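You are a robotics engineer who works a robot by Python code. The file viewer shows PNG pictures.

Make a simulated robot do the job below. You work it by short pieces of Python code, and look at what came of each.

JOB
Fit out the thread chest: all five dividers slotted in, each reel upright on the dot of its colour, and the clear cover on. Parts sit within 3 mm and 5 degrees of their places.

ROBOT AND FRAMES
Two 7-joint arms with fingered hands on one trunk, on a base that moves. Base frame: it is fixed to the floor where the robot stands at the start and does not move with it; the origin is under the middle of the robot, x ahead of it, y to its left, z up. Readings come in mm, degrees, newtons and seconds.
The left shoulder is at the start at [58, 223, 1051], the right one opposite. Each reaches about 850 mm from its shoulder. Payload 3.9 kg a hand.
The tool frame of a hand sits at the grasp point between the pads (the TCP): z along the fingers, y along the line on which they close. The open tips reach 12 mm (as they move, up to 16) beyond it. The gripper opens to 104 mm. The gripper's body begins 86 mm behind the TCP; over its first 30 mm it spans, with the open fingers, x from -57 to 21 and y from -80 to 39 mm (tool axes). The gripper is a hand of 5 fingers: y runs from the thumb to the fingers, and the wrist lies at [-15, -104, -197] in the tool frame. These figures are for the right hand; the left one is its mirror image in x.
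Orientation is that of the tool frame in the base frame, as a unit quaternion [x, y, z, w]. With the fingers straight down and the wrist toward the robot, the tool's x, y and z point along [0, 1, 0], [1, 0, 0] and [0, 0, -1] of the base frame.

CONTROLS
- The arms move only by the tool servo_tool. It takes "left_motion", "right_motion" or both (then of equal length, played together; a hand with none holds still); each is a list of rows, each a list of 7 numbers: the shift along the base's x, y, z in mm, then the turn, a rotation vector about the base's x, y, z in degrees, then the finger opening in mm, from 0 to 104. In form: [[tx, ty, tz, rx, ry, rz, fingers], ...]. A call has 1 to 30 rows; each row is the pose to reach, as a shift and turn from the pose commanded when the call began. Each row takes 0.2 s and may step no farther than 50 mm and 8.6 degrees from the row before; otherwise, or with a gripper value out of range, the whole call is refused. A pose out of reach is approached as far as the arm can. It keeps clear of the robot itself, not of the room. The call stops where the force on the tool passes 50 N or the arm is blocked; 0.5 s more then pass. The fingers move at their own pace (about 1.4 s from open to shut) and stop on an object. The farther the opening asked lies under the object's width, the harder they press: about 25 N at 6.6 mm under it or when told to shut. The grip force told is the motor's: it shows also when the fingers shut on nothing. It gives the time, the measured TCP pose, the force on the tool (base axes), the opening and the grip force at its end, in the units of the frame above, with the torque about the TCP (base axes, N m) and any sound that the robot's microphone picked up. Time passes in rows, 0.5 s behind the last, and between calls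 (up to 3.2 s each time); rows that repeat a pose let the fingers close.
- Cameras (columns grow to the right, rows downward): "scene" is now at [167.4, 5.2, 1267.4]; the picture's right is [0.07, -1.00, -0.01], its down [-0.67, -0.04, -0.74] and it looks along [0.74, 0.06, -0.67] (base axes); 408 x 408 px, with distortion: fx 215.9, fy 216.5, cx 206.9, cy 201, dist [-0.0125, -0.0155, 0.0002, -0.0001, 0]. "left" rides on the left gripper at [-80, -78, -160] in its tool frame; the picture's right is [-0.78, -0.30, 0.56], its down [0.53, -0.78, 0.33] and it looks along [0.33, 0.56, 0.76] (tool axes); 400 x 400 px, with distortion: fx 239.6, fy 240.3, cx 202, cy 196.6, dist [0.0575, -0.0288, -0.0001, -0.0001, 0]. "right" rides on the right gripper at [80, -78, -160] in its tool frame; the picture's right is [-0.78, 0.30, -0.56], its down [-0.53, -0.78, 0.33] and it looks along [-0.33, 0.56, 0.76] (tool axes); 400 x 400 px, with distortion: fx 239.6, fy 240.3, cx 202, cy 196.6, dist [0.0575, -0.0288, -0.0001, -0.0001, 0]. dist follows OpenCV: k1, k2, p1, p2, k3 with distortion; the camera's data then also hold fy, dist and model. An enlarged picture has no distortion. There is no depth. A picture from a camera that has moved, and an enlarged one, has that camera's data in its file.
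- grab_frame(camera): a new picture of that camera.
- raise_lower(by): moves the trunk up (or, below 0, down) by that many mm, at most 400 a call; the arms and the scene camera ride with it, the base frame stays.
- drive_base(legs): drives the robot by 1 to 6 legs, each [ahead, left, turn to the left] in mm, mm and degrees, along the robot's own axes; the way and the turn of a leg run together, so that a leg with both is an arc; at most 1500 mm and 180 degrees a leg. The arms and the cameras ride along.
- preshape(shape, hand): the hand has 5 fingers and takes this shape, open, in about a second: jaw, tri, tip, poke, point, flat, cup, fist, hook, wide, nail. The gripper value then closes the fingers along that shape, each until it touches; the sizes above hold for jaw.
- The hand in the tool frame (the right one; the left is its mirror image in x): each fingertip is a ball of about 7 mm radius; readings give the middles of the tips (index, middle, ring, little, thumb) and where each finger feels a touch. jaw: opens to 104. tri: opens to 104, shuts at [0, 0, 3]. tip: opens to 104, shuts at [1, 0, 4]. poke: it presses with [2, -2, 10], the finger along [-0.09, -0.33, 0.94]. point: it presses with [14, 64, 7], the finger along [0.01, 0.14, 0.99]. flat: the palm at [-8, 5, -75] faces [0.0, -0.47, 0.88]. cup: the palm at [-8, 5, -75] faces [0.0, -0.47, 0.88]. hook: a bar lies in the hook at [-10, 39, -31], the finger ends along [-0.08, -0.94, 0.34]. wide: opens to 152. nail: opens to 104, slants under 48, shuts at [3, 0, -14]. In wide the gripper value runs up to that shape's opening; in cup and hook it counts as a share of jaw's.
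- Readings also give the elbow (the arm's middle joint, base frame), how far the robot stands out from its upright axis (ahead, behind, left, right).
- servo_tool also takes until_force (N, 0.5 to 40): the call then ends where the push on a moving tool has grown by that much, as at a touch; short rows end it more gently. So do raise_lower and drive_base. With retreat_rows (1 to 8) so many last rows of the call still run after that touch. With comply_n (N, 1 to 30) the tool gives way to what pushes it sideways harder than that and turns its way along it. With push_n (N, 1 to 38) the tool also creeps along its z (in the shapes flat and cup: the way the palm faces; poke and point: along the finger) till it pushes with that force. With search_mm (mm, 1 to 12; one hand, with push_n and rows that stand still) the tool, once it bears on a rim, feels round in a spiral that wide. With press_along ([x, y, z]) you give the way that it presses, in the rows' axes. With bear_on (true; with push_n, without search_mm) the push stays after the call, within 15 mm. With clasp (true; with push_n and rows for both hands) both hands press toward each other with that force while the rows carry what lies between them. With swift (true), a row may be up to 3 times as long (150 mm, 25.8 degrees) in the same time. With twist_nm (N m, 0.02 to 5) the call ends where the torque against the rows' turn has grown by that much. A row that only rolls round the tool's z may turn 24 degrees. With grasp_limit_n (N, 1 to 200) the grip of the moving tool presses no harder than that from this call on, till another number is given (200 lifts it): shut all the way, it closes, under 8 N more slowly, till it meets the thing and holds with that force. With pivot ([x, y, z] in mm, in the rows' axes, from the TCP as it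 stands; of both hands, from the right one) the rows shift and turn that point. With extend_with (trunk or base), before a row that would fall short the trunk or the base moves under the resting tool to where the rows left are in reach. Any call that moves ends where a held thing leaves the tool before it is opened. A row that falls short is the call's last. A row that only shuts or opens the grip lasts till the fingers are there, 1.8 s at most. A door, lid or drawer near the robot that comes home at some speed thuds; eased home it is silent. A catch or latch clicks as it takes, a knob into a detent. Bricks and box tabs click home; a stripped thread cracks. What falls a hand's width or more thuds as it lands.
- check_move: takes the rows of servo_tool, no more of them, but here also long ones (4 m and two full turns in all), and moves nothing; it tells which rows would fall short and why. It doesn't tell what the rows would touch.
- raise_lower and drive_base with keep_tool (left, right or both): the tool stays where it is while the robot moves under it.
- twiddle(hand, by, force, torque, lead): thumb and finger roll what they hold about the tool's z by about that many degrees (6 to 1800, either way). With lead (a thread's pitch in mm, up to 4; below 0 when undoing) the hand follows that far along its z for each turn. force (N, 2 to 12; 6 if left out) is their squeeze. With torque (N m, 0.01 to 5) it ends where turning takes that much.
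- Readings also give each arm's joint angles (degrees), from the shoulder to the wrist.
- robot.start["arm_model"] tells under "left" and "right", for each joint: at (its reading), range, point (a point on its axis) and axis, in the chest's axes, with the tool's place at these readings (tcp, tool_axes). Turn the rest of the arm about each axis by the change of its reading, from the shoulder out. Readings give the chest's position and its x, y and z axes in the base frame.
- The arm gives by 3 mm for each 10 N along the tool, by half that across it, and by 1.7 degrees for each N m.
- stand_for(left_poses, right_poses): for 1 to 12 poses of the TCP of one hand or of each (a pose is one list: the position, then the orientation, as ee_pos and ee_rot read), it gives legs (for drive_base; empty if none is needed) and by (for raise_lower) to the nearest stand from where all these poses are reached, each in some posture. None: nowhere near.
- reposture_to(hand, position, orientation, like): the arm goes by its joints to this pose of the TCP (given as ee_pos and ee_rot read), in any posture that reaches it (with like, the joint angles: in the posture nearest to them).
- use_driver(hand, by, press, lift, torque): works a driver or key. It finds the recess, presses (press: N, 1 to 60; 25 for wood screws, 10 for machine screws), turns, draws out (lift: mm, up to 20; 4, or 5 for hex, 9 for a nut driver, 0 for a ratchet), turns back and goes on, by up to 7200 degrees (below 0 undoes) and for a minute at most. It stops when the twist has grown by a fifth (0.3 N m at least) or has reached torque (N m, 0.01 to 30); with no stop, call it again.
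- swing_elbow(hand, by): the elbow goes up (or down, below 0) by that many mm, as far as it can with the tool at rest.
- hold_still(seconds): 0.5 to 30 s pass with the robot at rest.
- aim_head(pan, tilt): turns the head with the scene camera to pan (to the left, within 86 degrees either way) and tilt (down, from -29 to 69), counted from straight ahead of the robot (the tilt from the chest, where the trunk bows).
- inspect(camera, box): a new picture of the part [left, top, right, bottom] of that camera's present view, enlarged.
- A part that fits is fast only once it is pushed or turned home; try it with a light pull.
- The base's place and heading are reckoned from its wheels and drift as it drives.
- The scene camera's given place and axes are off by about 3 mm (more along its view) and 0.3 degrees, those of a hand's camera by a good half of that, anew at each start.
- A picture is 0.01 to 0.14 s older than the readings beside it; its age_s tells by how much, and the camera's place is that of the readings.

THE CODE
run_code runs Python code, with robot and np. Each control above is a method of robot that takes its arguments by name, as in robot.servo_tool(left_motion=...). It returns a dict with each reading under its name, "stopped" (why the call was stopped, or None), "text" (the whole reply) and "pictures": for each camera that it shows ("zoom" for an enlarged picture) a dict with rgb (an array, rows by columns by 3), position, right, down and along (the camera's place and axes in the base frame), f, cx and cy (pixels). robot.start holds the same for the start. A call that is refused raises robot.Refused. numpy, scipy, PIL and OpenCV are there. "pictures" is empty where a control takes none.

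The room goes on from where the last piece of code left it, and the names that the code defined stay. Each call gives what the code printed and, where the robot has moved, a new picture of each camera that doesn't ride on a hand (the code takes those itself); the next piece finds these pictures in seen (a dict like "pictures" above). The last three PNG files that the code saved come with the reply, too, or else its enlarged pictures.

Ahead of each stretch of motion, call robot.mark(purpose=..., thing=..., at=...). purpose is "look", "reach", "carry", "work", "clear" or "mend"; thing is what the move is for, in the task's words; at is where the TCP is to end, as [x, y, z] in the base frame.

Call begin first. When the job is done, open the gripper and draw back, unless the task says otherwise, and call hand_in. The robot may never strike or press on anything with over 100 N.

Request:
begin()

```text
The code runs in /workdir/runs/start0.
clock: 0.0
left_ee_pos: [612.1, 133.4, 1140.8]
left_ee_rot: [0.707, 0.707, -0.001, 0.0]
left_wrist_force: [0.0, -0.8, -0.6]
left_ft_torque: [0.04, 0.0, -0.05]
left_gripper_width: 103.8
left_grip_force: 0.1
left_shape: jaw
left_fingertips: [[-6.0, 58.6, 3.4], [10.6, 59.0, 3.8], [28.5, 60.1, 0.4], [43.4, 56.9, -19.2], [0.3, -59.0, 1.8]]
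left_joint angles: [105.2, 12.5, -35.4, 70.8, 40.5, -115.4, 30.9]
left_elbow: [375.8, 281.7, 1100.7]
right_ee_pos: [435.7, -253.2, 1164.6]
right_ee_rot: [0.707, 0.707, -0.001, 0.0]
right_wrist_force: [-0.8, 0.6, 0.6]
right_ft_torque: [-0.02, 0.02, 0.01]
right_gripper_width: 103.4
right_grip_force: 0.0
right_shape: jaw
right_fingertips: [[6.2, 58.0, 2.7], [-11.2, 59.4, 4.2], [-28.2, 59.4, -0.2], [-42.9, 56.9, -18.1], [-0.5, -58.7, 1.4]]
right_joint angles: [122.8, 50.9, -55.2, 104.8, -92.8, 115.3, -129.3]
right_elbow: [256.1, -468.5, 1146.7]
trunk travel left (down, up): [-175.0, 216.0]
robot x, y, heading: [-4.0, 0.7, 0.1]
stands out: [687.0, 423.0, 358.0, 547.0]
chest position: [20.2, 0.0, 1057.3]
chest axes: [[0.9856, 0.0002, -0.1688], [0.0, 1.0, 0.0009], [0.1688, -0.0009, 0.9856]]
head pan, tilt: [4.1, 32.7]
at 0 s; pictures: scene
```

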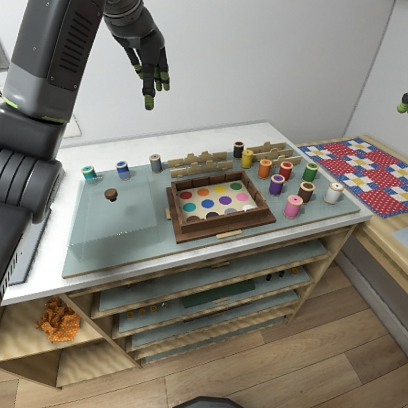

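```python
import numpy as np, cv2
from PIL import Image
print(robot.start.keys())
print({k:v for k,v in robot.start['pictures']['scene'].items() if k!='rgb'})
print(robot.start['arm_model'])
def zoom(cam,box,name=None):
    r=robot.inspect(camera=cam,box=box)
    p=r['pictures']['zoom']
    if name: Image.fromarray(p['rgb']).save(name)
    return p
z1=zoom('scene',[155,135,295,275],'z1.png')
print({k:v for k,v in z1.items() if k!='rgb'}, z1['rgb'].shape)
z2=zoom('scene',[225,120,365,260],'z2.png')
z3=zoom('scene',[50,140,190,280],'z3.png')
```

```text
dict_keys(['stopped', 'text', 'clock', 'left_ee_pos', 'left_ee_rot', 'left_wrist_force', 'left_ft_torque', 'left_gripper_width', 'left_grip_force', 'left_shape', 'left_fingertips', 'left_joint angles', 'left_elbow', 'right_ee_pos', 'right_ee_rot', 'right_wrist_force', 'right_ft_torque', 'right_gripper_width', 'right_grip_force', 'right_shape', 'right_fingertips', 'right_joint angles', 'right_elbow', 'trunk travel left (down, up)', 'robot x, y, heading', 'stands out', 'chest position', 'chest axes', 'head pan, tilt', 'pictures', 'arm_model'])
{'position': array([ 167.4,    5.2, 1267.4]), 'right': array([ 0.0699, -0.9975, -0.0129]), 'down': array([-0.6733, -0.0377, -0.7384]), 'along': array([ 0.7361,  0.0603, -0.6742]), 'f': 215.9, 'cx': 206.9, 'cy': 201.0, 'fy': 216.5, 'dist': array([-0.0125, -0.0155,  0.0002, -0.0001,  0.    ]), 'model': 'radial', 'age_s': 0.028}
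{'left': {'at': [105.23, 12.52, -35.42, 70.84, 40.49, -115.38, 30.89], 'range': [[-66.0, 170.0], [-23.0, 147.0], [-147.0, 147.0], [2.0, 144.0], [-164.0, 164.0], [-115.0, 115.0], [-172.0, 172.0]], 'point': [[37.5, 154.5, 0.2], [37.5, 224.0, 0.1], [130.0, 245.3, 25.5], [344.0, 283.7, 101.2], [383.6, 246.8, 183.8], [428.7, 151.7, 360.5], [468.8, 151.6, 322.8]], 'axis': [[-0.0002, -1.0, 0.0009], [-0.2649, 0.0009, 0.9643], [-0.9414, -0.2168, -0.2584], [0.3238, -0.7961, -0.5113], [-0.2193, 0.4626, -0.859], [-0.3514, -0.8588, -0.3728], [-0.7283, 0.0005, 0.6852]], 'slides': [False, False, False, False, False, False, False], 'tcp': [565.1, 136.5, 183.8], 'tool_axes': [[-0.0005, 1.0, -0.0013], [0.9856, 0.0007, 0.1693], [0.1693, -0.0012, -0.9856]]}, 'right': {'at': [122.8, 50.86, -55.21, 104.82, -92.76, 115.28, -129.33], 'range': [[-66.0, 170.0], [-23.0, 147.0], [-147.0, 147.0], [2.0, 144.0], [-164.0, 164.0], [-115.0, 115.0], [-172.0, 172.0]], 'point': [[37.5, -152.6, 0.5], [37.5, -222.1, 0.5], [89.5, -298.3, 34.3], [215.5, -465.7, 129.7], [234.7, -410.3, 209.2], [251.5, -266.4, 355.0], [291.6, -266.4, 317.4]], 'axis': [[-0.0002, -1.0, 0.0009], [0.5436, -0.0008, -0.8393], [0.5297, -0.7754, 0.3438], [-0.818, -0.3596, 0.449], [0.0815, 0.7001, 0.7093], [-0.5295, 0.6334, -0.5643], [0.7287, -0.001, -0.6848]], 'slides': [False, False, False, False, False, False, False], 'tcp': [387.9, -251.6, 178.4], 'tool_axes': [[0.0003, 1.0, -0.0011], [0.9855, -0.0001, 0.1698], [0.1698, -0.0011, -0.9855]]}}
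{'position': array([ 167.4,    5.2, 1267.4]), 'right': array([ 0.0699, -0.9975, -0.0129]), 'down': array([-0.6733, -0.0377, -0.7384]), 'along': array([ 0.7361,  0.0603, -0.6742]), 'f': 626.7, 'cx': 150.9, 'cy': 192.3, 'age_s': 0.028} (408, 408, 3)
at 0 s; pictures: z1.png, z2.png, z3.png
```

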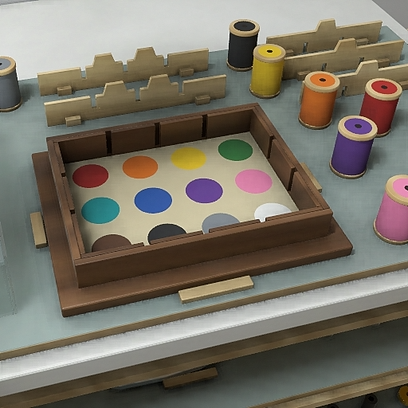

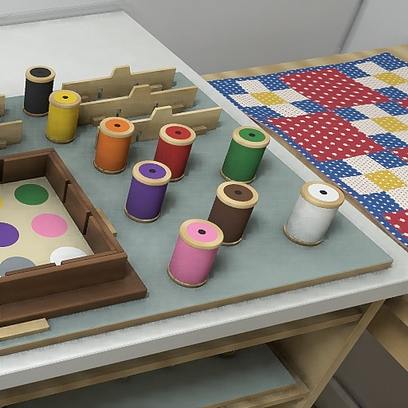

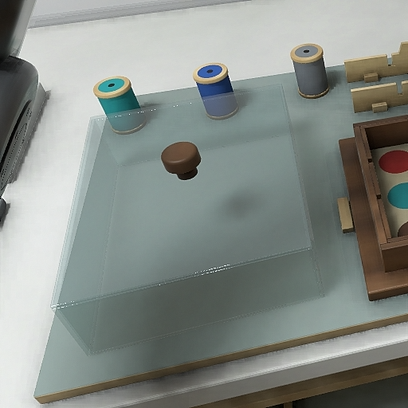

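```python
def zoomsave(cam,box,name,scale=2):
    p=zoom(cam,box)
    im=Image.fromarray(p['rgb']); im=im.resize((im.width*scale,im.height*scale),Image.LANCZOS); im.save(name)
    return p
za=zoomsave('scene',[163,140,235,212],'z1.png')
zb=zoomsave('scene',[235,128,307,200],'z2.png')
zc=zoomsave('scene',[160,155,280,275],'z3.png')
```

```text
at 0 s; pictures: z1.png, z2.png, z3.png
```

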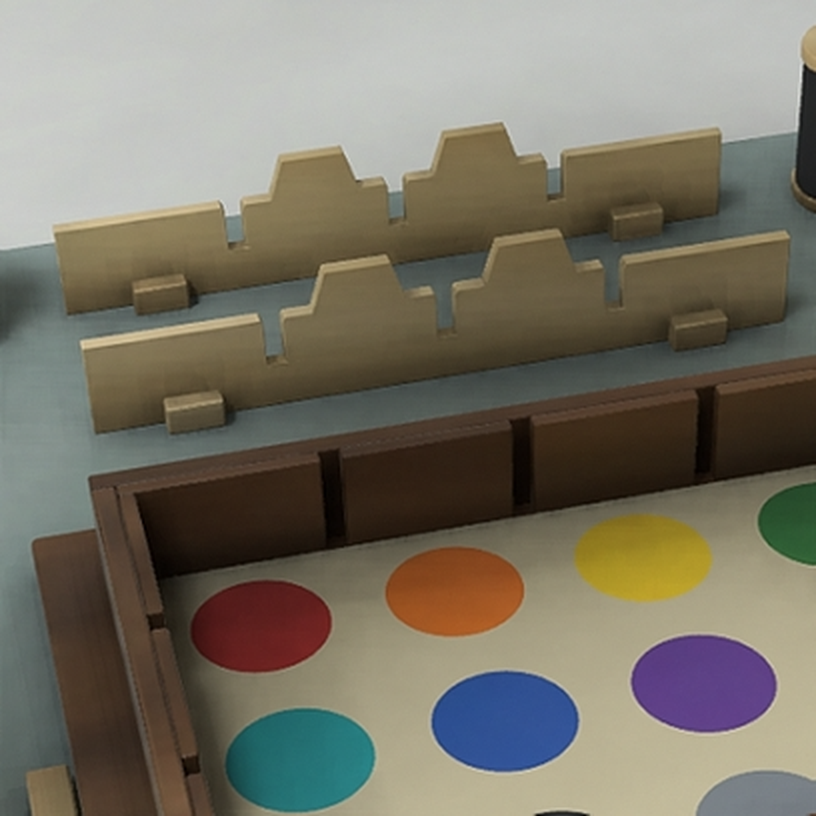

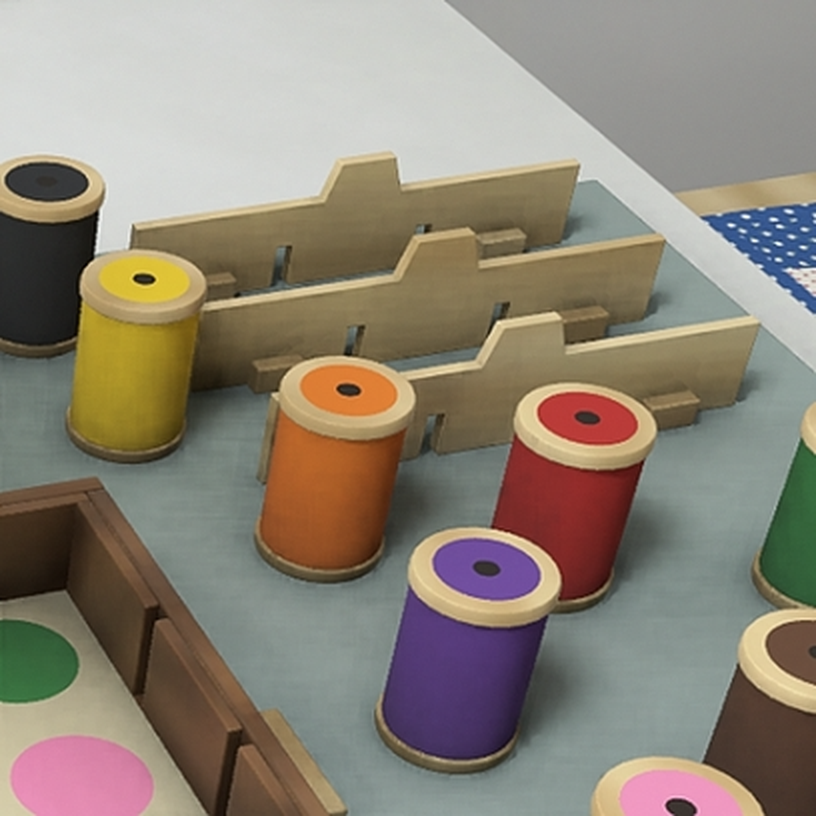

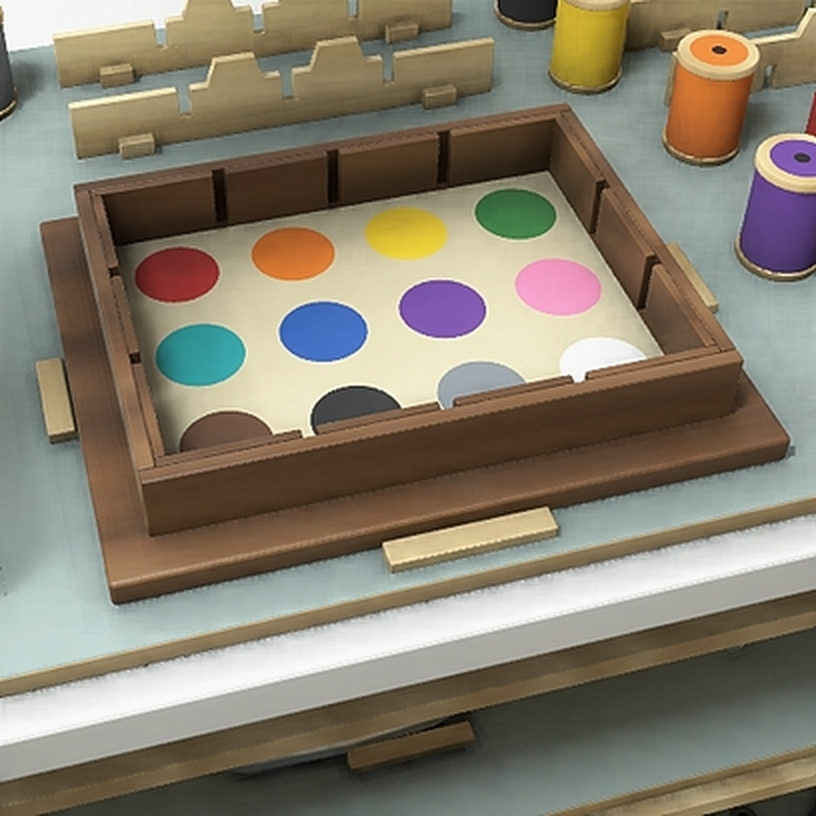

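```python
for c in ['left','right']:
    r=robot.grab_frame(camera=c); p=r['pictures'][c]
    globals()['p0'+c]=p
    Image.fromarray(p['rgb']).resize((800,800),Image.LANCZOS).save(c+'.png')
    print({k:v for k,v in p.items() if k!='rgb'})
```

```text
{'position': array([ 533.6,   52.9, 1300.1]), 'right': array([-0.2958, -0.7766, -0.5562]), 'down': array([-0.7788,  0.5332, -0.3303]), 'along': array([ 0.5531,  0.3354, -0.7626]), 'f': 239.6, 'cx': 202.0, 'cy': 196.6, 'fy': 240.3, 'dist': array([ 0.0575, -0.0288, -0.0001, -0.0001,  0.    ]), 'model': 'radial', 'age_s': 0.029}
{'position': array([ 358.1, -173.3, 1323.6]), 'right': array([ 0.2969, -0.7761,  0.5564]), 'down': array([-0.7766, -0.5352, -0.3323]), 'along': array([ 0.5557, -0.3335, -0.7617]), 'f': 239.6, 'cx': 202.0, 'cy': 196.6, 'fy': 240.3, 'dist': array([ 0.0575, -0.0288, -0.0001, -0.0001,  0.    ]), 'model': 'radial', 'age_s': 0.028}
at 0 s; pictures: left.png, right.png
```

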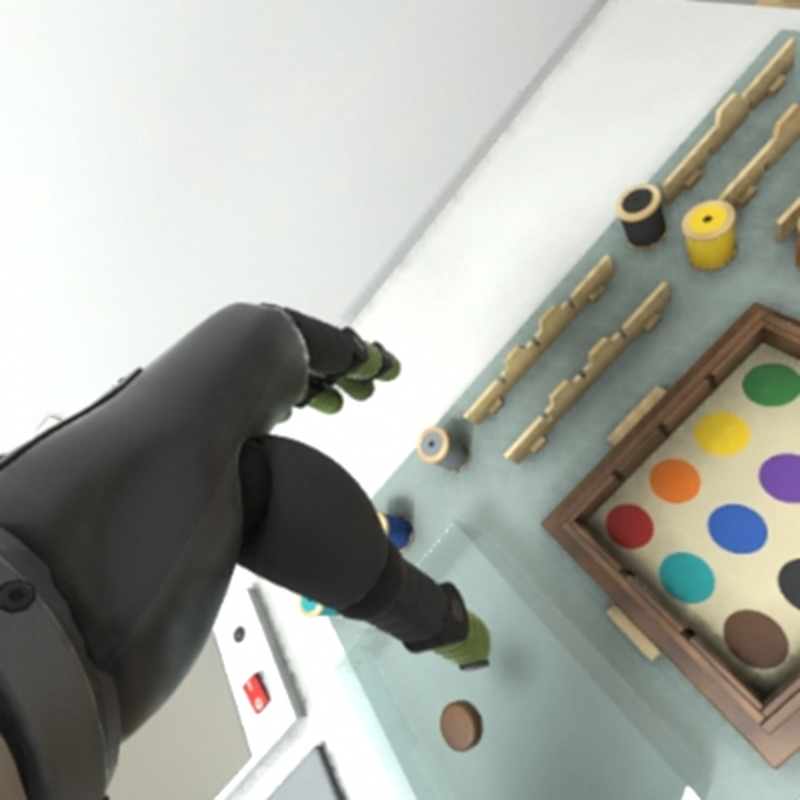

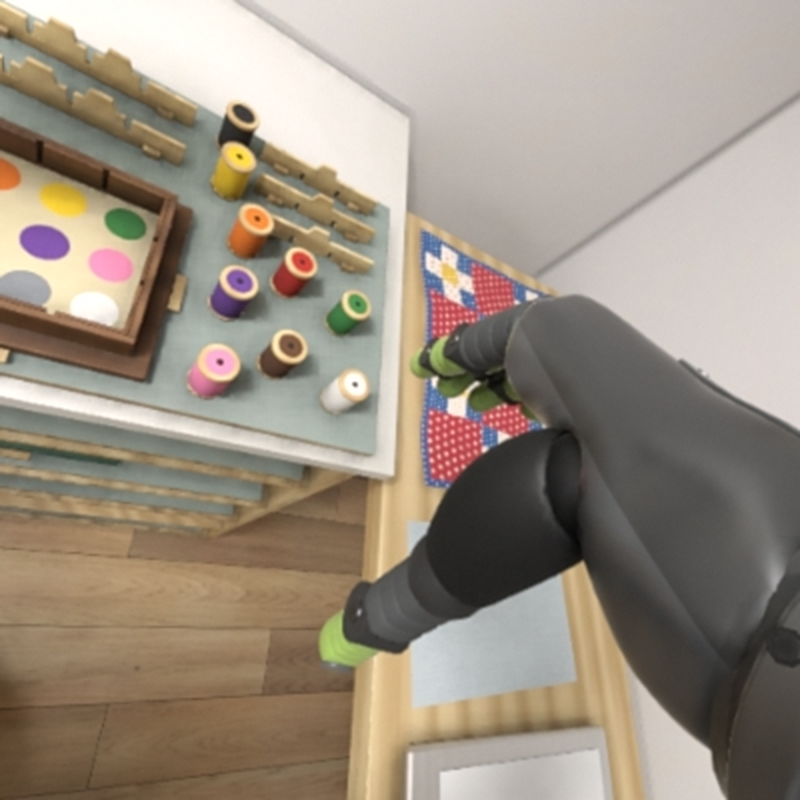

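```python
def ray(p,u,v):
    f=p['f']; fy=p.get('fy',f)
    if 'dist' in p and p['dist'] is not None and np.any(p['dist']):
        K=np.array([[f,0,p['cx']],[0,fy,p['cy']],[0,0,1]])
        x,y=cv2.undistortPoints(np.array([[[u,v]]],float),K,np.array(p['dist'],float))[0,0]
    else: x,y=(u-p['cx'])/f,(v-p['cy'])/fy
    d=x*np.array(p['right'])+y*np.array(p['down'])+np.array(p['along'])
    return np.array(p['position'],float),d/np.linalg.norm(d)
def proj(p,X):
    X=np.atleast_2d(np.array(X,float))-p['position']
    R=np.array([p['right'],p['down'],p['along']]).T
    c=np.linalg.solve(R,X.T).T
    x,y=c[:,0]/c[:,2],c[:,1]/c[:,2]
    if 'dist' in p and p['dist'] is not None:
        k1,k2,p1,p2,k3=p['dist']; r2=x*x+y*y; s=1+k1*r2+k2*r2**2+k3*r2**3
        x,y=x*s+2*p1*x*y+p2*(r2+2*x*x), y*s+p1*(r2+2*y*y)+2*p2*x*y
    return np.stack([p['f']*x+p['cx'],p.get('fy',p['f'])*y+p['cy']],1)
def onz(p,u,v,z):
    o,d=ray(p,u,v); return o+d*(z-o[2])/d[2]
def tri(obs):
    A=np.zeros((3,3));b=np.zeros(3);rs=[ray(*o) for o in obs]
    for o,d in rs:
        M=np.eye(3)-np.outer(d,d);A+=M;b+=M@o
    X=np.linalg.solve(A,b)
    return X,[round(float(np.linalg.norm(np.cross(X-o,d))),2) for o,d in rs]
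np.set_printoptions(precision=1,suppress=True)
L1=zoomsave('left',[265,140,400,395],'z1.png')
R1=zoomsave('right',[0,60,130,190],'z2.png')
R2=zoomsave('right',[80,45,205,230],'z3.png')
for p in (L1,R1,R2): print(p['rgb'].shape,p['f'],p['cx'],p['cy'])
```

```text
(400, 400, 3) 385.1 78.0 90.0
(400, 400, 3) 752.7 620.1 419.9
(400, 400, 3) 527.3 329.0 326.7
at 0 s; pictures: z1.png, z2.png, z3.png
```

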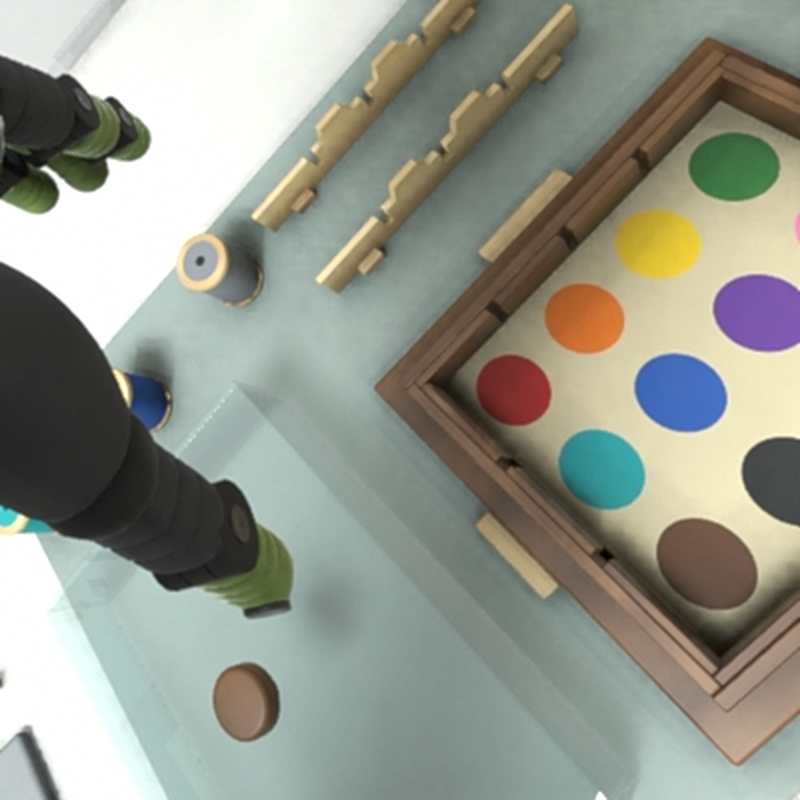

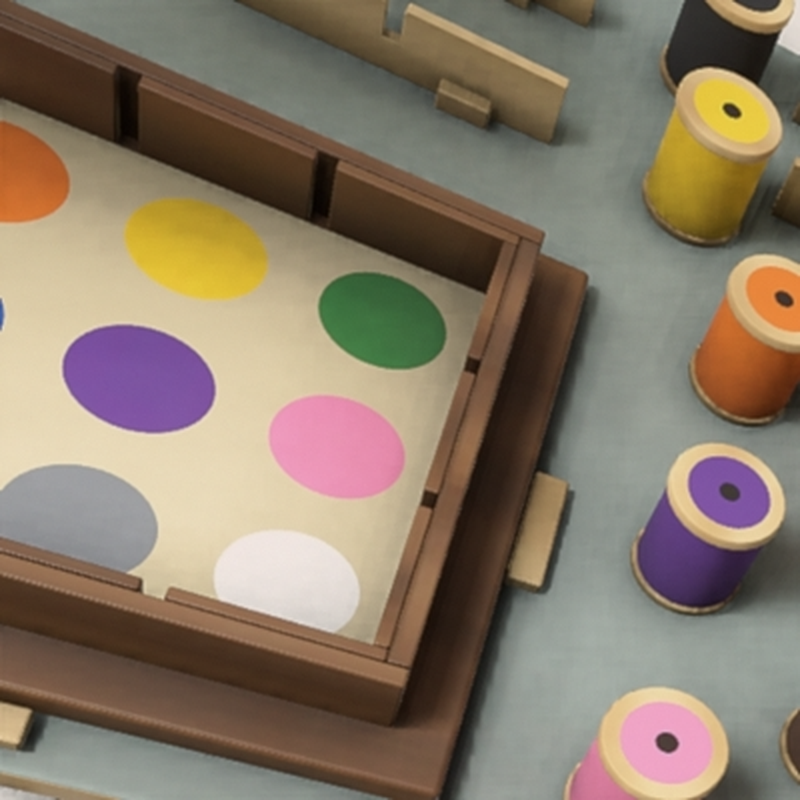

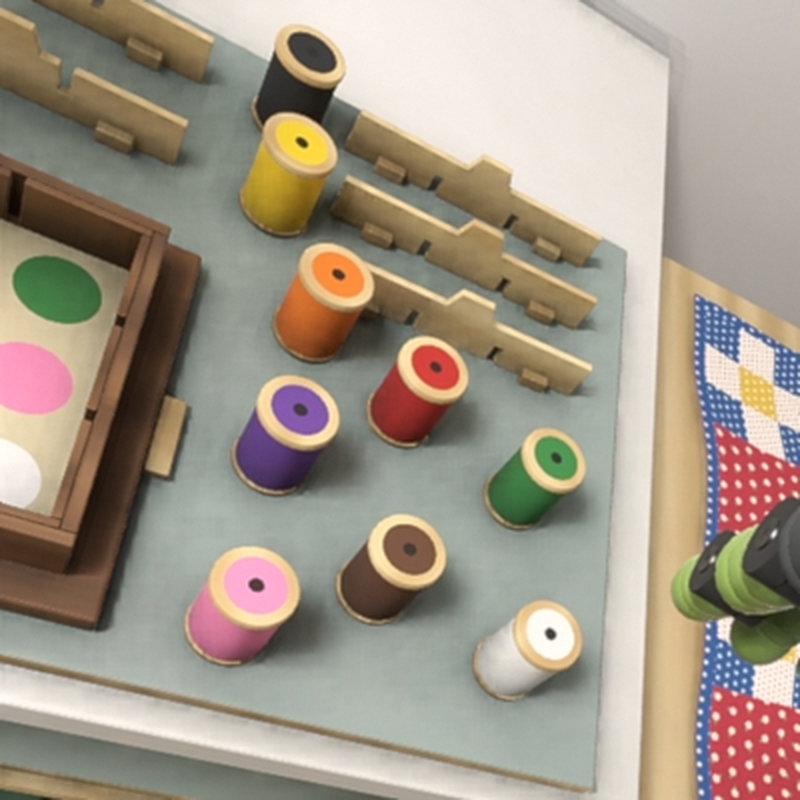

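```python
from scipy import ndimage as ndi
def n2(U,V): return ((U+.5)/2-.5,(V+.5)/2-.5)
def blob(p,U,V,tol=28,scale=2,info=False):
    u,v=(U+.5)/scale-.5,(V+.5)/scale-.5
    im=cv2.GaussianBlur(p['rgb'].astype(np.float32),(0,0),0.6)
    c=im[int(round(v)),int(round(u))]
    d=np.linalg.norm(im-c,axis=2)
    lab,n=ndi.label(d<tol); m=ndi.binary_fill_holes(lab==lab[int(round(v)),int(round(u))])
    ys,xs=np.nonzero(m)
    if info: return xs.mean(),ys.mean(),m
    return xs.mean(),ys.mean()
dots_obs={
 'red':[(zc,177,274),(L1,513,390)],
 'orange':[(zc,293,253),(L1,585,318)],
 'yellow':[(zc,406,233),(L1,658,243),(R1,196,248)],
 'green':[(zc,516,213),(L1,733,167),(R1,382,320)],
 'teal':[(zc,200,354),(L1,601,469)],
 'blue':[(zc,323,331),(L1,680,392)],
 'purple':[(zc,442,309),(R1,139,378)],
 'pink':[(zc,558,287),(R1,337,446)],
}
for k,o in dots_obs.items():
    ob=[(p,*blob(p,U,V,45)) for p,U,V in o]
    print(k,[np.round(np.array(x[1:])*2+.5,1) for x in ob],*tri(ob))
print('reels')
reel_obs={
 'yellow':[(zb,144,279),(R2,301,142),(R1,731,110)],
 'orange':[(zb,348,389),(R2,338,274),(R1,783,298)],
 'red':[(zb,588,418),(R2,435,367)],
 'purple':[(zb,486,568),(R2,300,410),(R1,730,491)],
 'pink':[(zb,680,806),(R2,256,585),(R1,667,742)],
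}
for k,o in reel_obs.items():
    ob=[(p,*n2(U,V)) for p,U,V in o]
    print(k,*tri(ob))
```

```text
red [array([177.9, 274. ]), array([512.8, 389.7])] [611.2  98.7 879.5] [0.1, 0.1]
orange [array([292.7, 253.8]), array([584.1, 318.3])] [626.4  52.9 879.6] [0.17, 0.17]
yellow [array([406.6, 234.4]), array([659.8, 245.3]), array([195. , 250.3])] [641.    6.8 880.9] [0.8, 0.5, 1.23]
green [array([515.3, 213. ]), array([733.3, 165.7]), array([382.7, 319.8])] [657.9 -38.7 880.7] [0.68, 0.37, 1.0]
teal [array([203.9, 354.3]), array([603.7, 467.6])] [565.3  82.  879.4] [0.09, 0.09]
blue [array([322.8, 331.3]), array([680.2, 392.5])] [580.6  37.4 879.5] [0.17, 0.17]
purple [array([442. , 308.5]), array([138.5, 378.4])] [597.6  -7.9 879.1] [0.83, 0.83]
pink [array([557.9, 286.4]), array([337.1, 446.4])] [613.2 -54.  879.3] [0.83, 0.83]
reels
yellow [785.1 -76.5 918.2] [0.85, 0.5, 0.37]
orange [ 730.  -126.1  918.3] [0.92, 0.46, 0.46]
red [ 718.6 -185.9  918.6] [0.9, 0.9]
purple [ 652.4 -148.6  917.9] [1.13, 0.46, 0.74]
pink [ 567.6 -174.8  918.3] [1.17, 0.63, 0.56]
at 0 s; pictures: none, as the robot has not moved
```

```python
L2=zoomsave('left',[225,120,345,240],'z1.png')
L3=zoomsave('left',[300,10,400,140],'z2.png')
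R3=zoomsave('right',[0,0,100,100],'z3.png')
```

```text
at 0 s; pictures: z1.png, z2.png, z3.png
```

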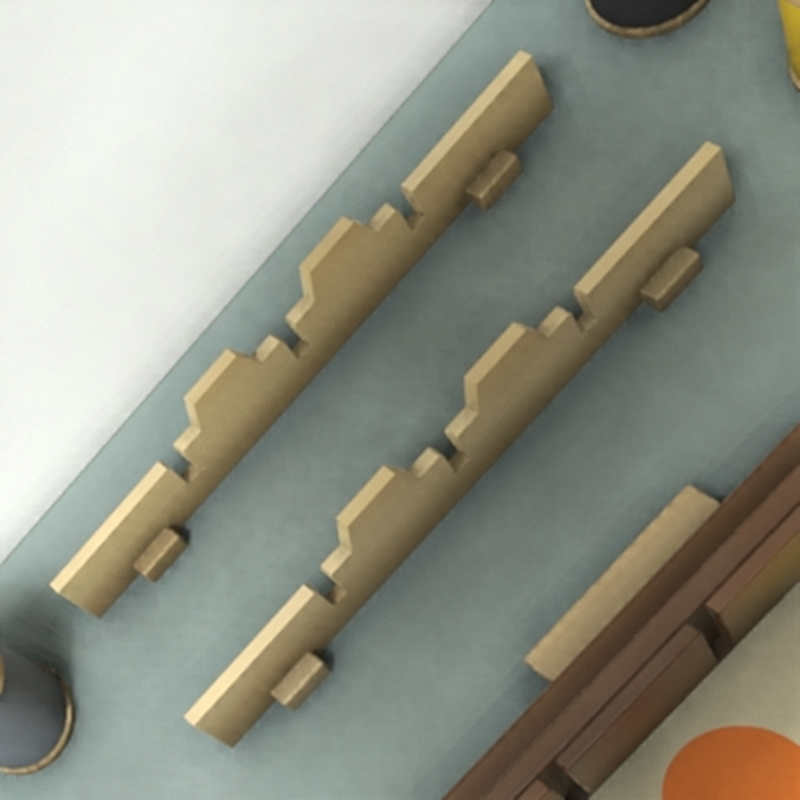

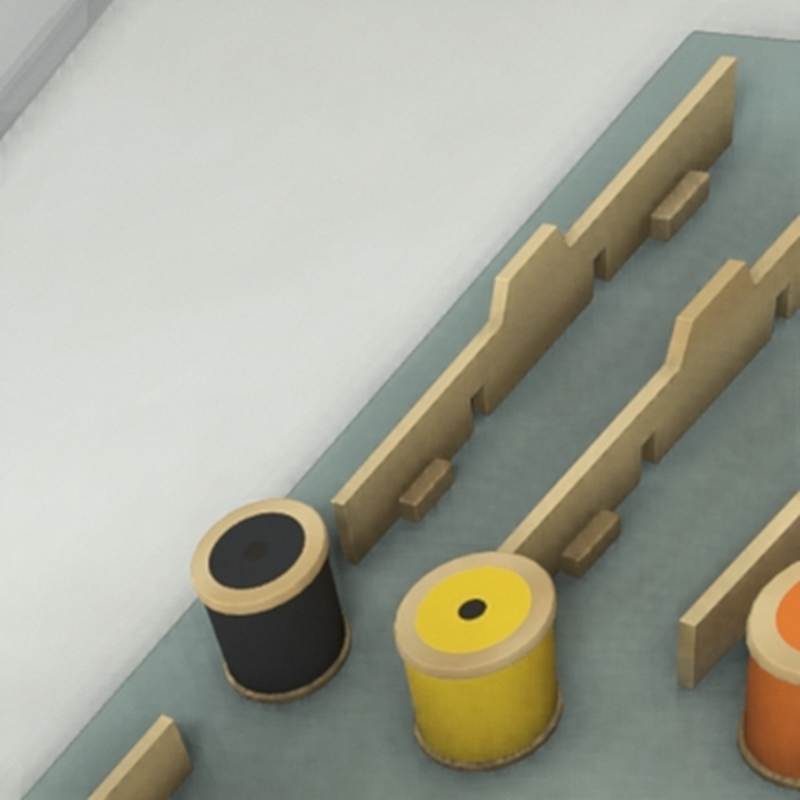

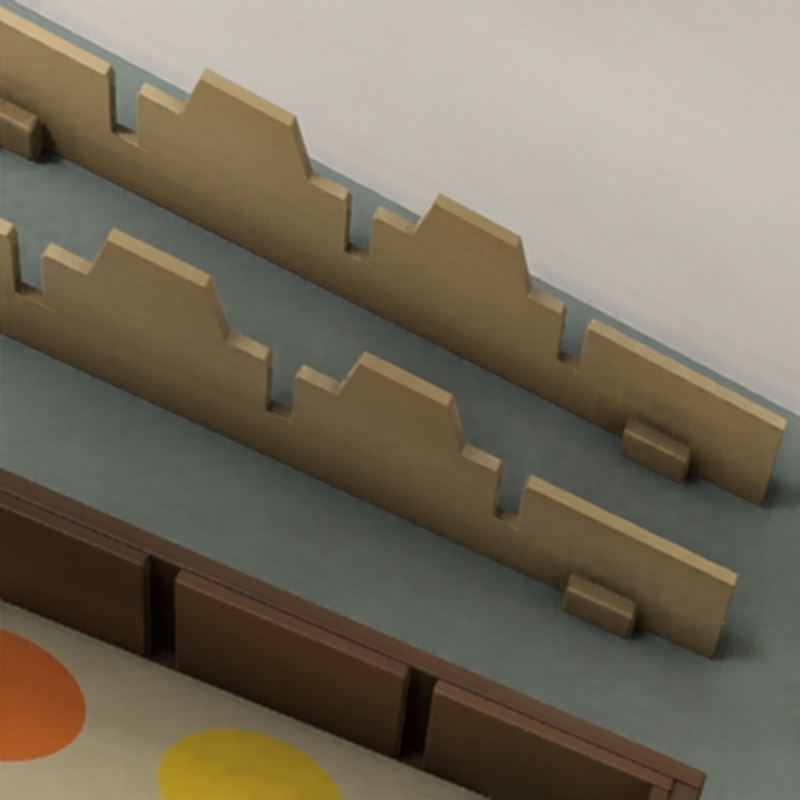

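```python
R4=zoomsave('right',[120,62,195,137],'z1.png')
zd=zoomsave('scene',[72,140,168,236],'z2.png')
L4=zoomsave('left',[150,240,370,400],'z3.png')
```

```text
at 0 s; pictures: z1.png, z2.png, z3.png
```

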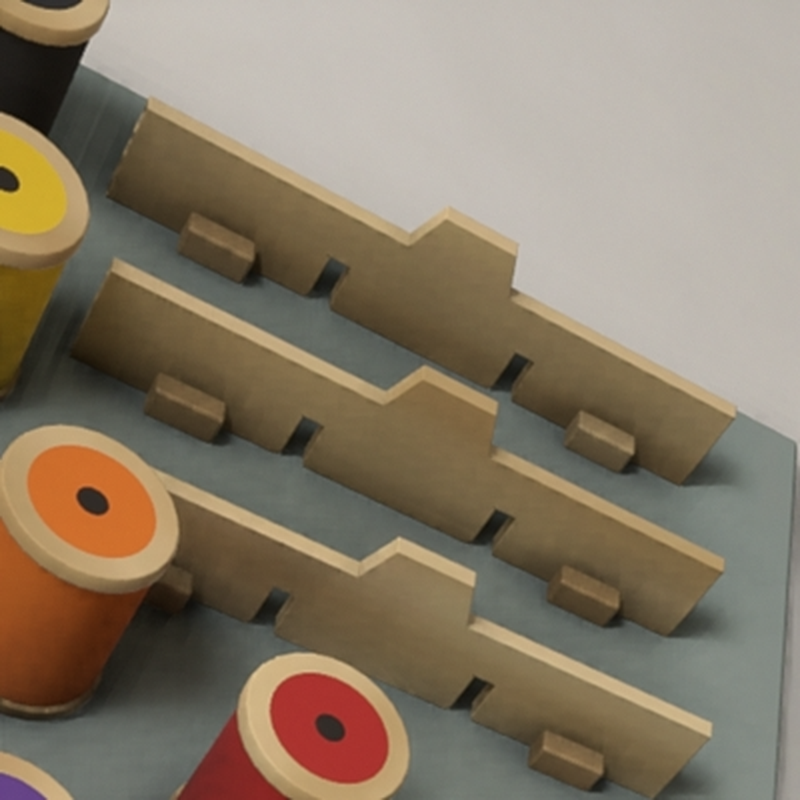

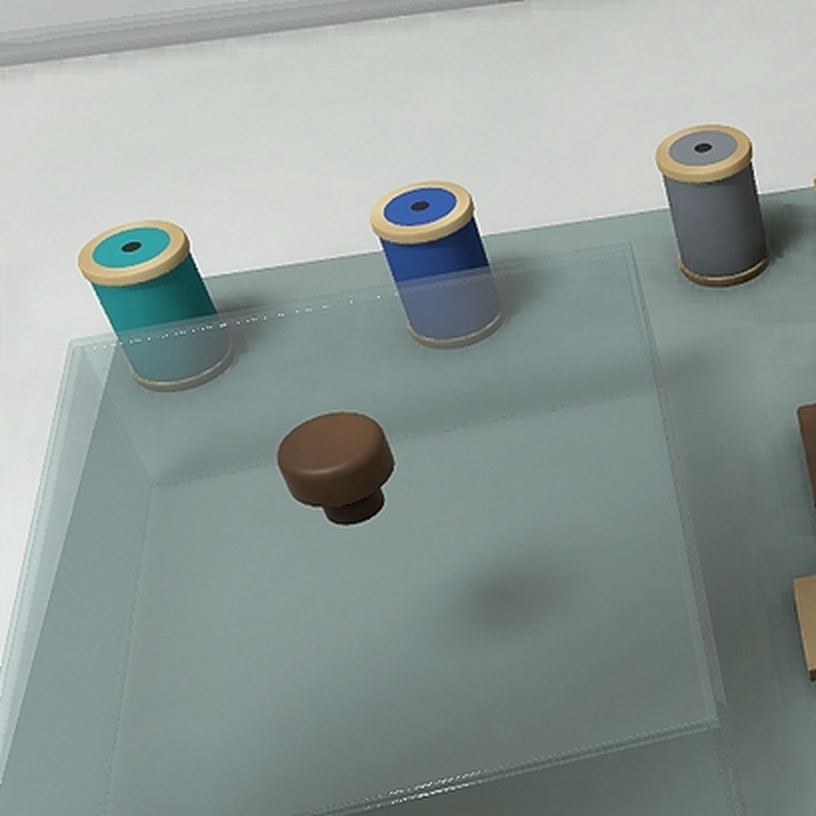

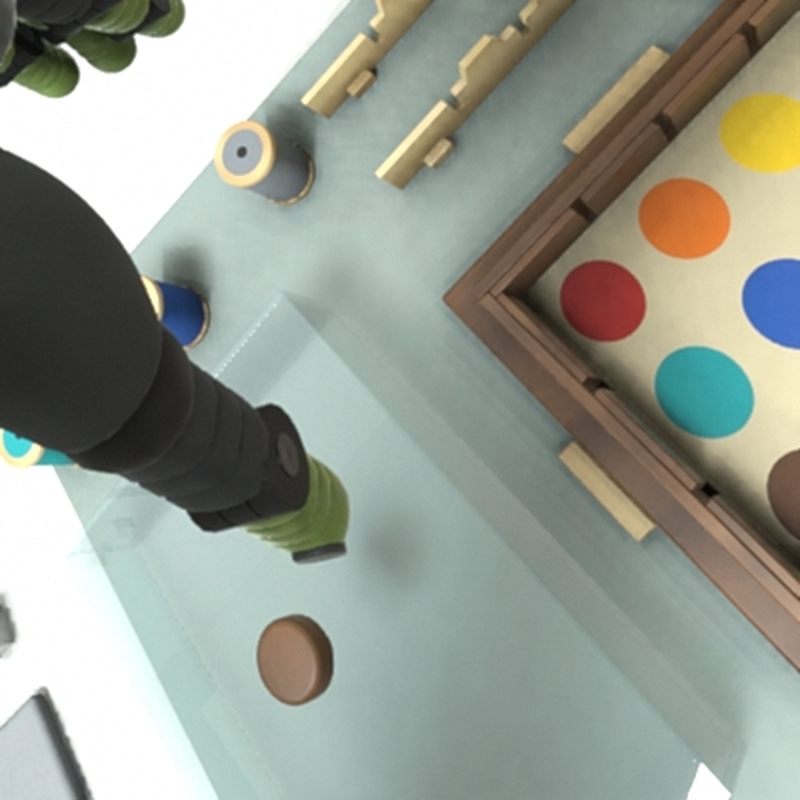

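```python
th=np.radians(18.7); ea=np.array([np.cos(th),np.sin(th),0]); eb=np.array([-np.sin(th),np.cos(th),0]); ez=np.array([0,0,1.])
def ab(X): X=np.array(X); return np.array([X@ea,X@eb,X[2]])
def T(name,*obs):
    X,e=tri([(p,*n2(U,V)) for p,U,V in obs]); print(f'{name:12s}',X,'ab',ab(X),e); return X
T('LA tl',(za,82,350),(L2,193,722));T('LA bl',(za,95,433),(L2,232,747))
T('LA tr',(za,789,238),(L2,720,149),(R3,733,585));T('LA br',(za,785,320),(L2,735,200),(R3,713,658))
T('LA t1l',(za,322,269),(L2,348,521),(R3,108,239));T('LA t1r',(za,388,260),(L2,396,471),(R3,208,283))
T('LA t2l',(za,496,243),(L2,475,380),(R3,362,361));T('LA t2r',(za,561,234),(L2,527,327),(R3,450,404))
T('LB tl',(za,55,233),(L2,59,592));T('LB bl',(za,67,314),(L2,98,617))
T('LB tr',(za,721,134),(L2,531,57),(R3,783,430));T('LB br',(za,718,212),(L2,553,108),(R3,762,505))
T('SC tl',(zb,135,231),(L3,345,507),(R4,147,107));T('SC tr',(zb,580,165),(L3,737,61),(R4,733,418));T('SC br',(L3,730,140),(R4,683,485))
T('SC tabl',(zb,337,165),(L3,507,281),(R4,448,217));T('SC tabr',(zb,394,157),(L3,557,229),(R4,516,253))
T('SB tabl',(zb,416,241),(L3,692,319),(R4,424,377));T('SB tabr',(zb,474,233),(L3,745,264),(R4,496,414));T('SB tr',(zb,665,240),(R4,722,573))
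T('SA tabl',(zb,499,326),(R4,398,548));T('SA tabr',(zb,562,318),(R4,474,586));T('SA tr',(zb,759,322),(R4,710,737));T('SA tl',(zb,275,398),(L3,694,626))
T('rim FL',(zc,75,185),(L4,480,301));T('rim FR',(zc,568,104),(R1,544,232),(L1,724,52));T('rim NR',(zc,744,359),(R1,405,686));T('rim NL',(zc,141,484),(L1,726,711))
T('base NR',(zc,790,438),(R1,440,790));T('base NL',(zc,111,587),(L1,737,763))
T('grey',(zd,703,147),(L4,241,152));T('black',(zb,46,181),(L3,257,550),(R2,312,50))
T('knob',(zd,333,446),(L4,289,660))
T('cover FR',(zd,632,242),(L4,283,292));T('cover FL',(zd,72,340),(L4,68,556))
for n,p,U,V in [('teal',zd,131,247),('blue',zd,420,206),('green',R2,556,458),('brown',R2,409,549),('white',R2,550,634)]:
    X=onz(p,*n2(U,V),918.3);print(n,X,ab(X))
for n,U,V in [('matN1',0,660),('matNR',590,788),('matFR',626,250)]:
    X=onz(R2,*n2(U,V),870);print(n,X,ab(X))
```

```text
LA tl        [703.8 159.  894.2] ab [717.7 -75.1 894.2] [0.42, 0.42]
LA bl        [702.6 158.7 867.7] ab [716.3 -74.9 867.7] [0.27, 0.27]
LA tr        [766.6 -30.5 896.2] ab [ 716.4 -274.7  896.2] [0.33, 0.87, 1.18]
LA br        [766.9 -30.9 868.7] ab [ 716.5 -275.2  868.7] [0.47, 1.06, 1.37]
LA t1l       [724.9  95.2 908.5] ab [ 717.2 -142.2  908.5] [1.06, 0.89, 0.65]
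LA t1r       [730.5  78.1 908.8] ab [ 717.  -160.2  908.8] [1.04, 1.08, 1.58]
LA t2l       [740.8  49.7 908.2] ab [ 717.6 -190.4  908.2] [0.81, 0.76, 1.02]
LA t2r       [745.8  32.2 908.7] ab [ 716.8 -208.6  908.7] [0.85, 0.89, 1.31]
LB tl        [759.5 177.8 895.5] ab [776.4 -75.1 895.5] [0.26, 0.26]
LB bl        [760.4 178.3 867.5] ab [777.4 -74.9 867.5] [0.21, 0.21]
LB tr        [824.  -11.3 895.9] ab [ 776.9 -274.9  895.9] [0.23, 0.98, 1.19]
LB br        [824.  -11.5 869. ] ab [ 776.8 -275.1  869. ] [0.12, 1.24, 1.33]
SC tl        [852.4 -81.8 896.3] ab [ 781.2 -350.8  896.3] [0.53, 1.25, 1.66]
SC tr        [ 900.7 -225.3  896.4] ab [ 781.  -502.2  896.4] [0.42, 1.5, 1.21]
SC br        [ 903.5 -226.4  867.6] ab [ 783.3 -504.1  867.6] [1.25, 1.25]
SC tabl      [ 875.7 -144.9  907.6] ab [ 783.1 -418.   907.6] [0.9, 1.23, 1.55]
SC tabr      [ 879.4 -161.8  908.9] ab [ 781.1 -435.2  908.9] [0.14, 1.52, 1.65]
SB tabl      [ 827.2 -161.2  908.6] ab [ 731.9 -417.9  908.6] [0.43, 0.93, 1.18]
SB tabr      [ 832.2 -178.2  908.8] ab [ 731.1 -435.6  908.8] [0.25, 1.39, 1.32]
SB tr        [ 855.9 -242.4  895.3] ab [ 733.  -504.   895.3] [0.28, 0.28]
SA tabl      [ 783.3 -177.6  906.5] ab [ 685.  -419.3  906.5] [0.2, 0.2]
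SA tabr      [ 786.7 -195.1  907.9] ab [ 682.6 -437.   907.9] [0.54, 0.54]
SA tr        [ 808.3 -258.6  895.4] ab [ 682.7 -504.1  895.4] [0.35, 0.35]
SA tl        [ 756.5 -113.3  897.4] ab [ 680.2 -349.9  897.4] [0.27, 0.27]
rim FL       [625.4 139.  912.2] ab [636.9 -68.9 912.2] [0.48, 0.48]
rim FR       [697.  -60.5 910.6] ab [ 640.8 -280.8  910.6] [1.2, 2.16, 1.19]
rim NR       [ 546.6 -112.9  906.8] ab [ 481.5 -282.1  906.8] [0.99, 0.99]
rim NL       [476.7  89.3 905.8] ab [480.2 -68.3 905.8] [0.25, 0.25]
base NR      [ 537.8 -132.9  877.1] ab [ 466.8 -298.3  877.1] [1.44, 1.44]
base NL      [456.9  98.7 876.4] ab [464.5 -53.  876.4] [0.44, 0.44]
grey         [743.7 213.5 918.1] ab [772.9 -36.2 918.1] [0.14, 0.14]
black        [839.1 -51.5 919.8] ab [ 778.3 -317.8  919.8] [0.69, 0.9, 1.56]
knob         [531.3 257.5 949.8] ab [585.8  73.6 949.8] [0.08, 0.08]
cover FR     [663.8 215.1 929.3] ab [697.7  -9.1 929.3] [0.49, 0.49]
cover FL     [601.1 374.8 927.6] ab [689.6 162.3 927.6] [3.07, 3.07]
teal [668.2 396.2 918.3] [760.  161.  918.3]
blue [698.8 304.7 918.3] [759.6  64.6 918.3]
green [ 718.8 -258.6  918.3] [ 598.  -475.4  918.3]
brown [ 623.2 -218.8  918.3] [ 520.1 -407.1  918.3]
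white [ 627.3 -294.8  918.3] [ 499.7 -480.3  918.3]
matN1 [ 507.5 -112.9  870. ] [ 444.5 -269.6  870. ]
matNR [ 594.4 -362.9  870. ] [ 446.7 -534.3  870. ]
matFR [ 945.6 -246.1  870. ] [ 816.8 -536.3  870. ]
at 0 s; pictures: none, as the robot has not moved
```

```python
from scipy.spatial.transform import Rotation as Rot
from scipy.optimize import least_squares
AM=robot.start['arm_model']
def fk(hand,q,full=False):
    m=AM[hand]; R=np.eye(3); t=np.zeros(3); pts=[]
    for i in range(7):
        p=np.array(m['point'][i]); ax=np.array(m['axis'][i]); ax=ax/np.linalg.norm(ax)
        pts.append(R@p+t)
        Ri=Rot.from_rotvec(ax*np.radians(q[i]-m['at'][i])).as_matrix()
        t=t+R@(p-Ri@p); R=R@Ri
    P=R@np.array(m['tcp'])+t; Rt=R@np.array(m['tool_axes']).T
    return (P,Rt,pts) if full else (P,Rt)
R0=np.array([[0,1,0],[1,0,0],[0,0,-1.]]).T
def Rz(d): return Rot.from_euler('z',d,degrees=True).as_matrix()
def ik(hand,P,R,q0):
    rg=np.array(AM[hand]['range']); 
    def f(q):
        p,r=fk(hand,q)
        return np.r_[p-P,200*Rot.from_matrix(r@R.T).as_rotvec(),0.02*(q-q0)]
    s=least_squares(f,np.clip(q0,rg[:,0]+1,rg[:,1]-1),bounds=(rg[:,0],rg[:,1]))
    return s.x,np.linalg.norm(s.fun[:6])
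Rc=np.array(robot.start['chest axes']).T; Pc=np.array(robot.start['chest position'])
poses={'right':[(784,-427,905,0),(684,-427,905,0),(684,-427,980,0),(560,-127,916,90),(560,-223,916,90),(560,-223,980,90),(778,-318,910,45),(500,-480,910,45),(500,-480,910,0),(512,-103,920,45),(608,-103,920,45),(512,-247,920,45),(608,-247,990,45),(779,-199,905,0),(536,-199,916,0)],
 'left':[(779,-151,905,0),(536,-151,916,0),(760,161,910,-45),(760,161,910,0),(512,-199,920,-45),(560,-103,920,-45),(586,74,945,20),(560,-175,1020,-70),(560,-175,955,-70),(586,74,945,0),(560,-175,955,-90)]}
for a0,b0 in [(70,-175)]:
  for h in poses:
    for (a,b,z,y) in poses[h]:
        P=Rc.T@(np.array([a-a0,b-b0,z])-Pc); R=Rc.T@Rz(y)@R0
        q,e=ik(h,P,R,np.array(AM[h]['at']))
        pts=fk(h,q,True)[2]
        print(h,(a,b,z,y),np.round(q),round(e,1),'elbow',np.round(Rc@pts[3]+Pc+[a0,b0,0]))
zl=zoomsave('scene',[0,130,150,280],'z1.png'); zr=zoomsave('scene',[204,130,408,408],'z2.png'); zz=zoomsave('left',[90,260,230,400],'z3.png')
```

```text
right (784, -427, 905, 0) [  96.   34.  -72.   64. -117.   70. -151.] 0.0 elbow [ 409. -564. 1039.]
right (684, -427, 905, 0) [  93.   49.  -71.   94. -119.   77. -136.] 0.0 elbow [ 355. -632. 1030.]
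right (684, -427, 980, 0) [ 100.   47.  -68.   91. -114.   85. -140.] 0.0 elbow [ 365. -623. 1062.]
right (560, -127, 916, 90) [ 116.   24. -100.  106.  -90.   46. -172.] 65.2 elbow [ 423. -514. 1133.]
right (560, -223, 916, 90) [ 132.   35. -120.  118.  -90.   31. -172.] 82.7 elbow [ 368. -570. 1192.]
right (560, -223, 980, 90) [ 103.   35.  -71.  111.  -90.   73. -172.] 89.0 elbow [ 405. -571. 1076.]
right (778, -318, 910, 45) [ 111.   31. -101.   72.  -90.   48. -172.] 50.0 elbow [ 414. -549. 1103.]
right (500, -480, 910, 45) [ 113.   82.  -92.  126.  -90.   63. -172.] 36.8 elbow [ 190. -719. 1065.]
right (500, -480, 910, 0) [  96.   81.  -74.  133. -111.   77. -127.] 0.0 elbow [ 198. -718. 1053.]
right (512, -103, 920, 45) [  95.   18.  -73.  111. -115.   81. -134.] 0.0 elbow [ 445. -478. 1032.]
right (608, -103, 920, 45) [  95.   15.  -72.   91. -112.   74. -150.] 0.0 elbow [ 448. -462. 1033.]
right (512, -247, 920, 45) [  90.   43.  -66.  123. -106.   77. -147.] 0.0 elbow [ 376. -609. 1019.]
right (608, -247, 990, 45) [  97.   34.  -62.   98.  -99.   81. -163.] 0.0 elbow [ 409. -565. 1050.]
right (779, -199, 905, 0) [ 100.    7.  -79.   54. -123.   74. -132.] 0.0 elbow [ 455. -417. 1056.]
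right (536, -199, 916, 0) [  97.   23.  -76.  118. -123.  103.  -94.] 0.0 elbow [ 436. -509. 1045.]
left (779, -151, 905, 0) [ 87.   0. -47.  54.  28. -84.  37.] 0.0 elbow [450.  34. 992.]
left (536, -151, 916, 0) [  83.   18.  -61.  118.   45. -115.   76.] 0.0 elbow [435. 132. 972.]
left (760, 161, 910, -45) [ 86.  28. -22.  40.  60. -90. -47.] 0.0 elbow [ 417.  194. 1001.]
left (760, 161, 910, 0) [ 77.  33. -31.  68.  42. -85.  11.] 0.0 elbow [393. 219. 962.]
left (512, -199, 920, -45) [  71.   12.  -45.  116.   51. -104.   30.] 0.0 elbow [418. 104. 909.]
left (560, -103, 920, -45) [  67.   23.  -34.  113.   58. -102.   15.] 0.0 elbow [394. 167. 901.]
left (586, 74, 945, 20) [  76.   43.  -41.  116.   46. -115.   63.] 0.0 elbow [359. 265. 965.]
left (560, -175, 1020, -70) [  82.    7.  -30.   94.   69. -109.   -4.] 0.0 elbow [444.  78. 971.]
left (560, -175, 955, -70) [  74.   11.  -34.   99.   67. -103.   -5.] 0.0 elbow [427.  98. 927.]
left (586, 74, 945, 0) [  64.   37.  -22.  116.   45. -113.   35.] 0.0 elbow [354. 242. 914.]
left (560, -175, 955, -90) [  75.    7.  -30.   90.   74. -108.  -26.] 0.0 elbow [431.  77. 930.]
at 0 s; pictures: z1.png, z2.png, z3.png
```

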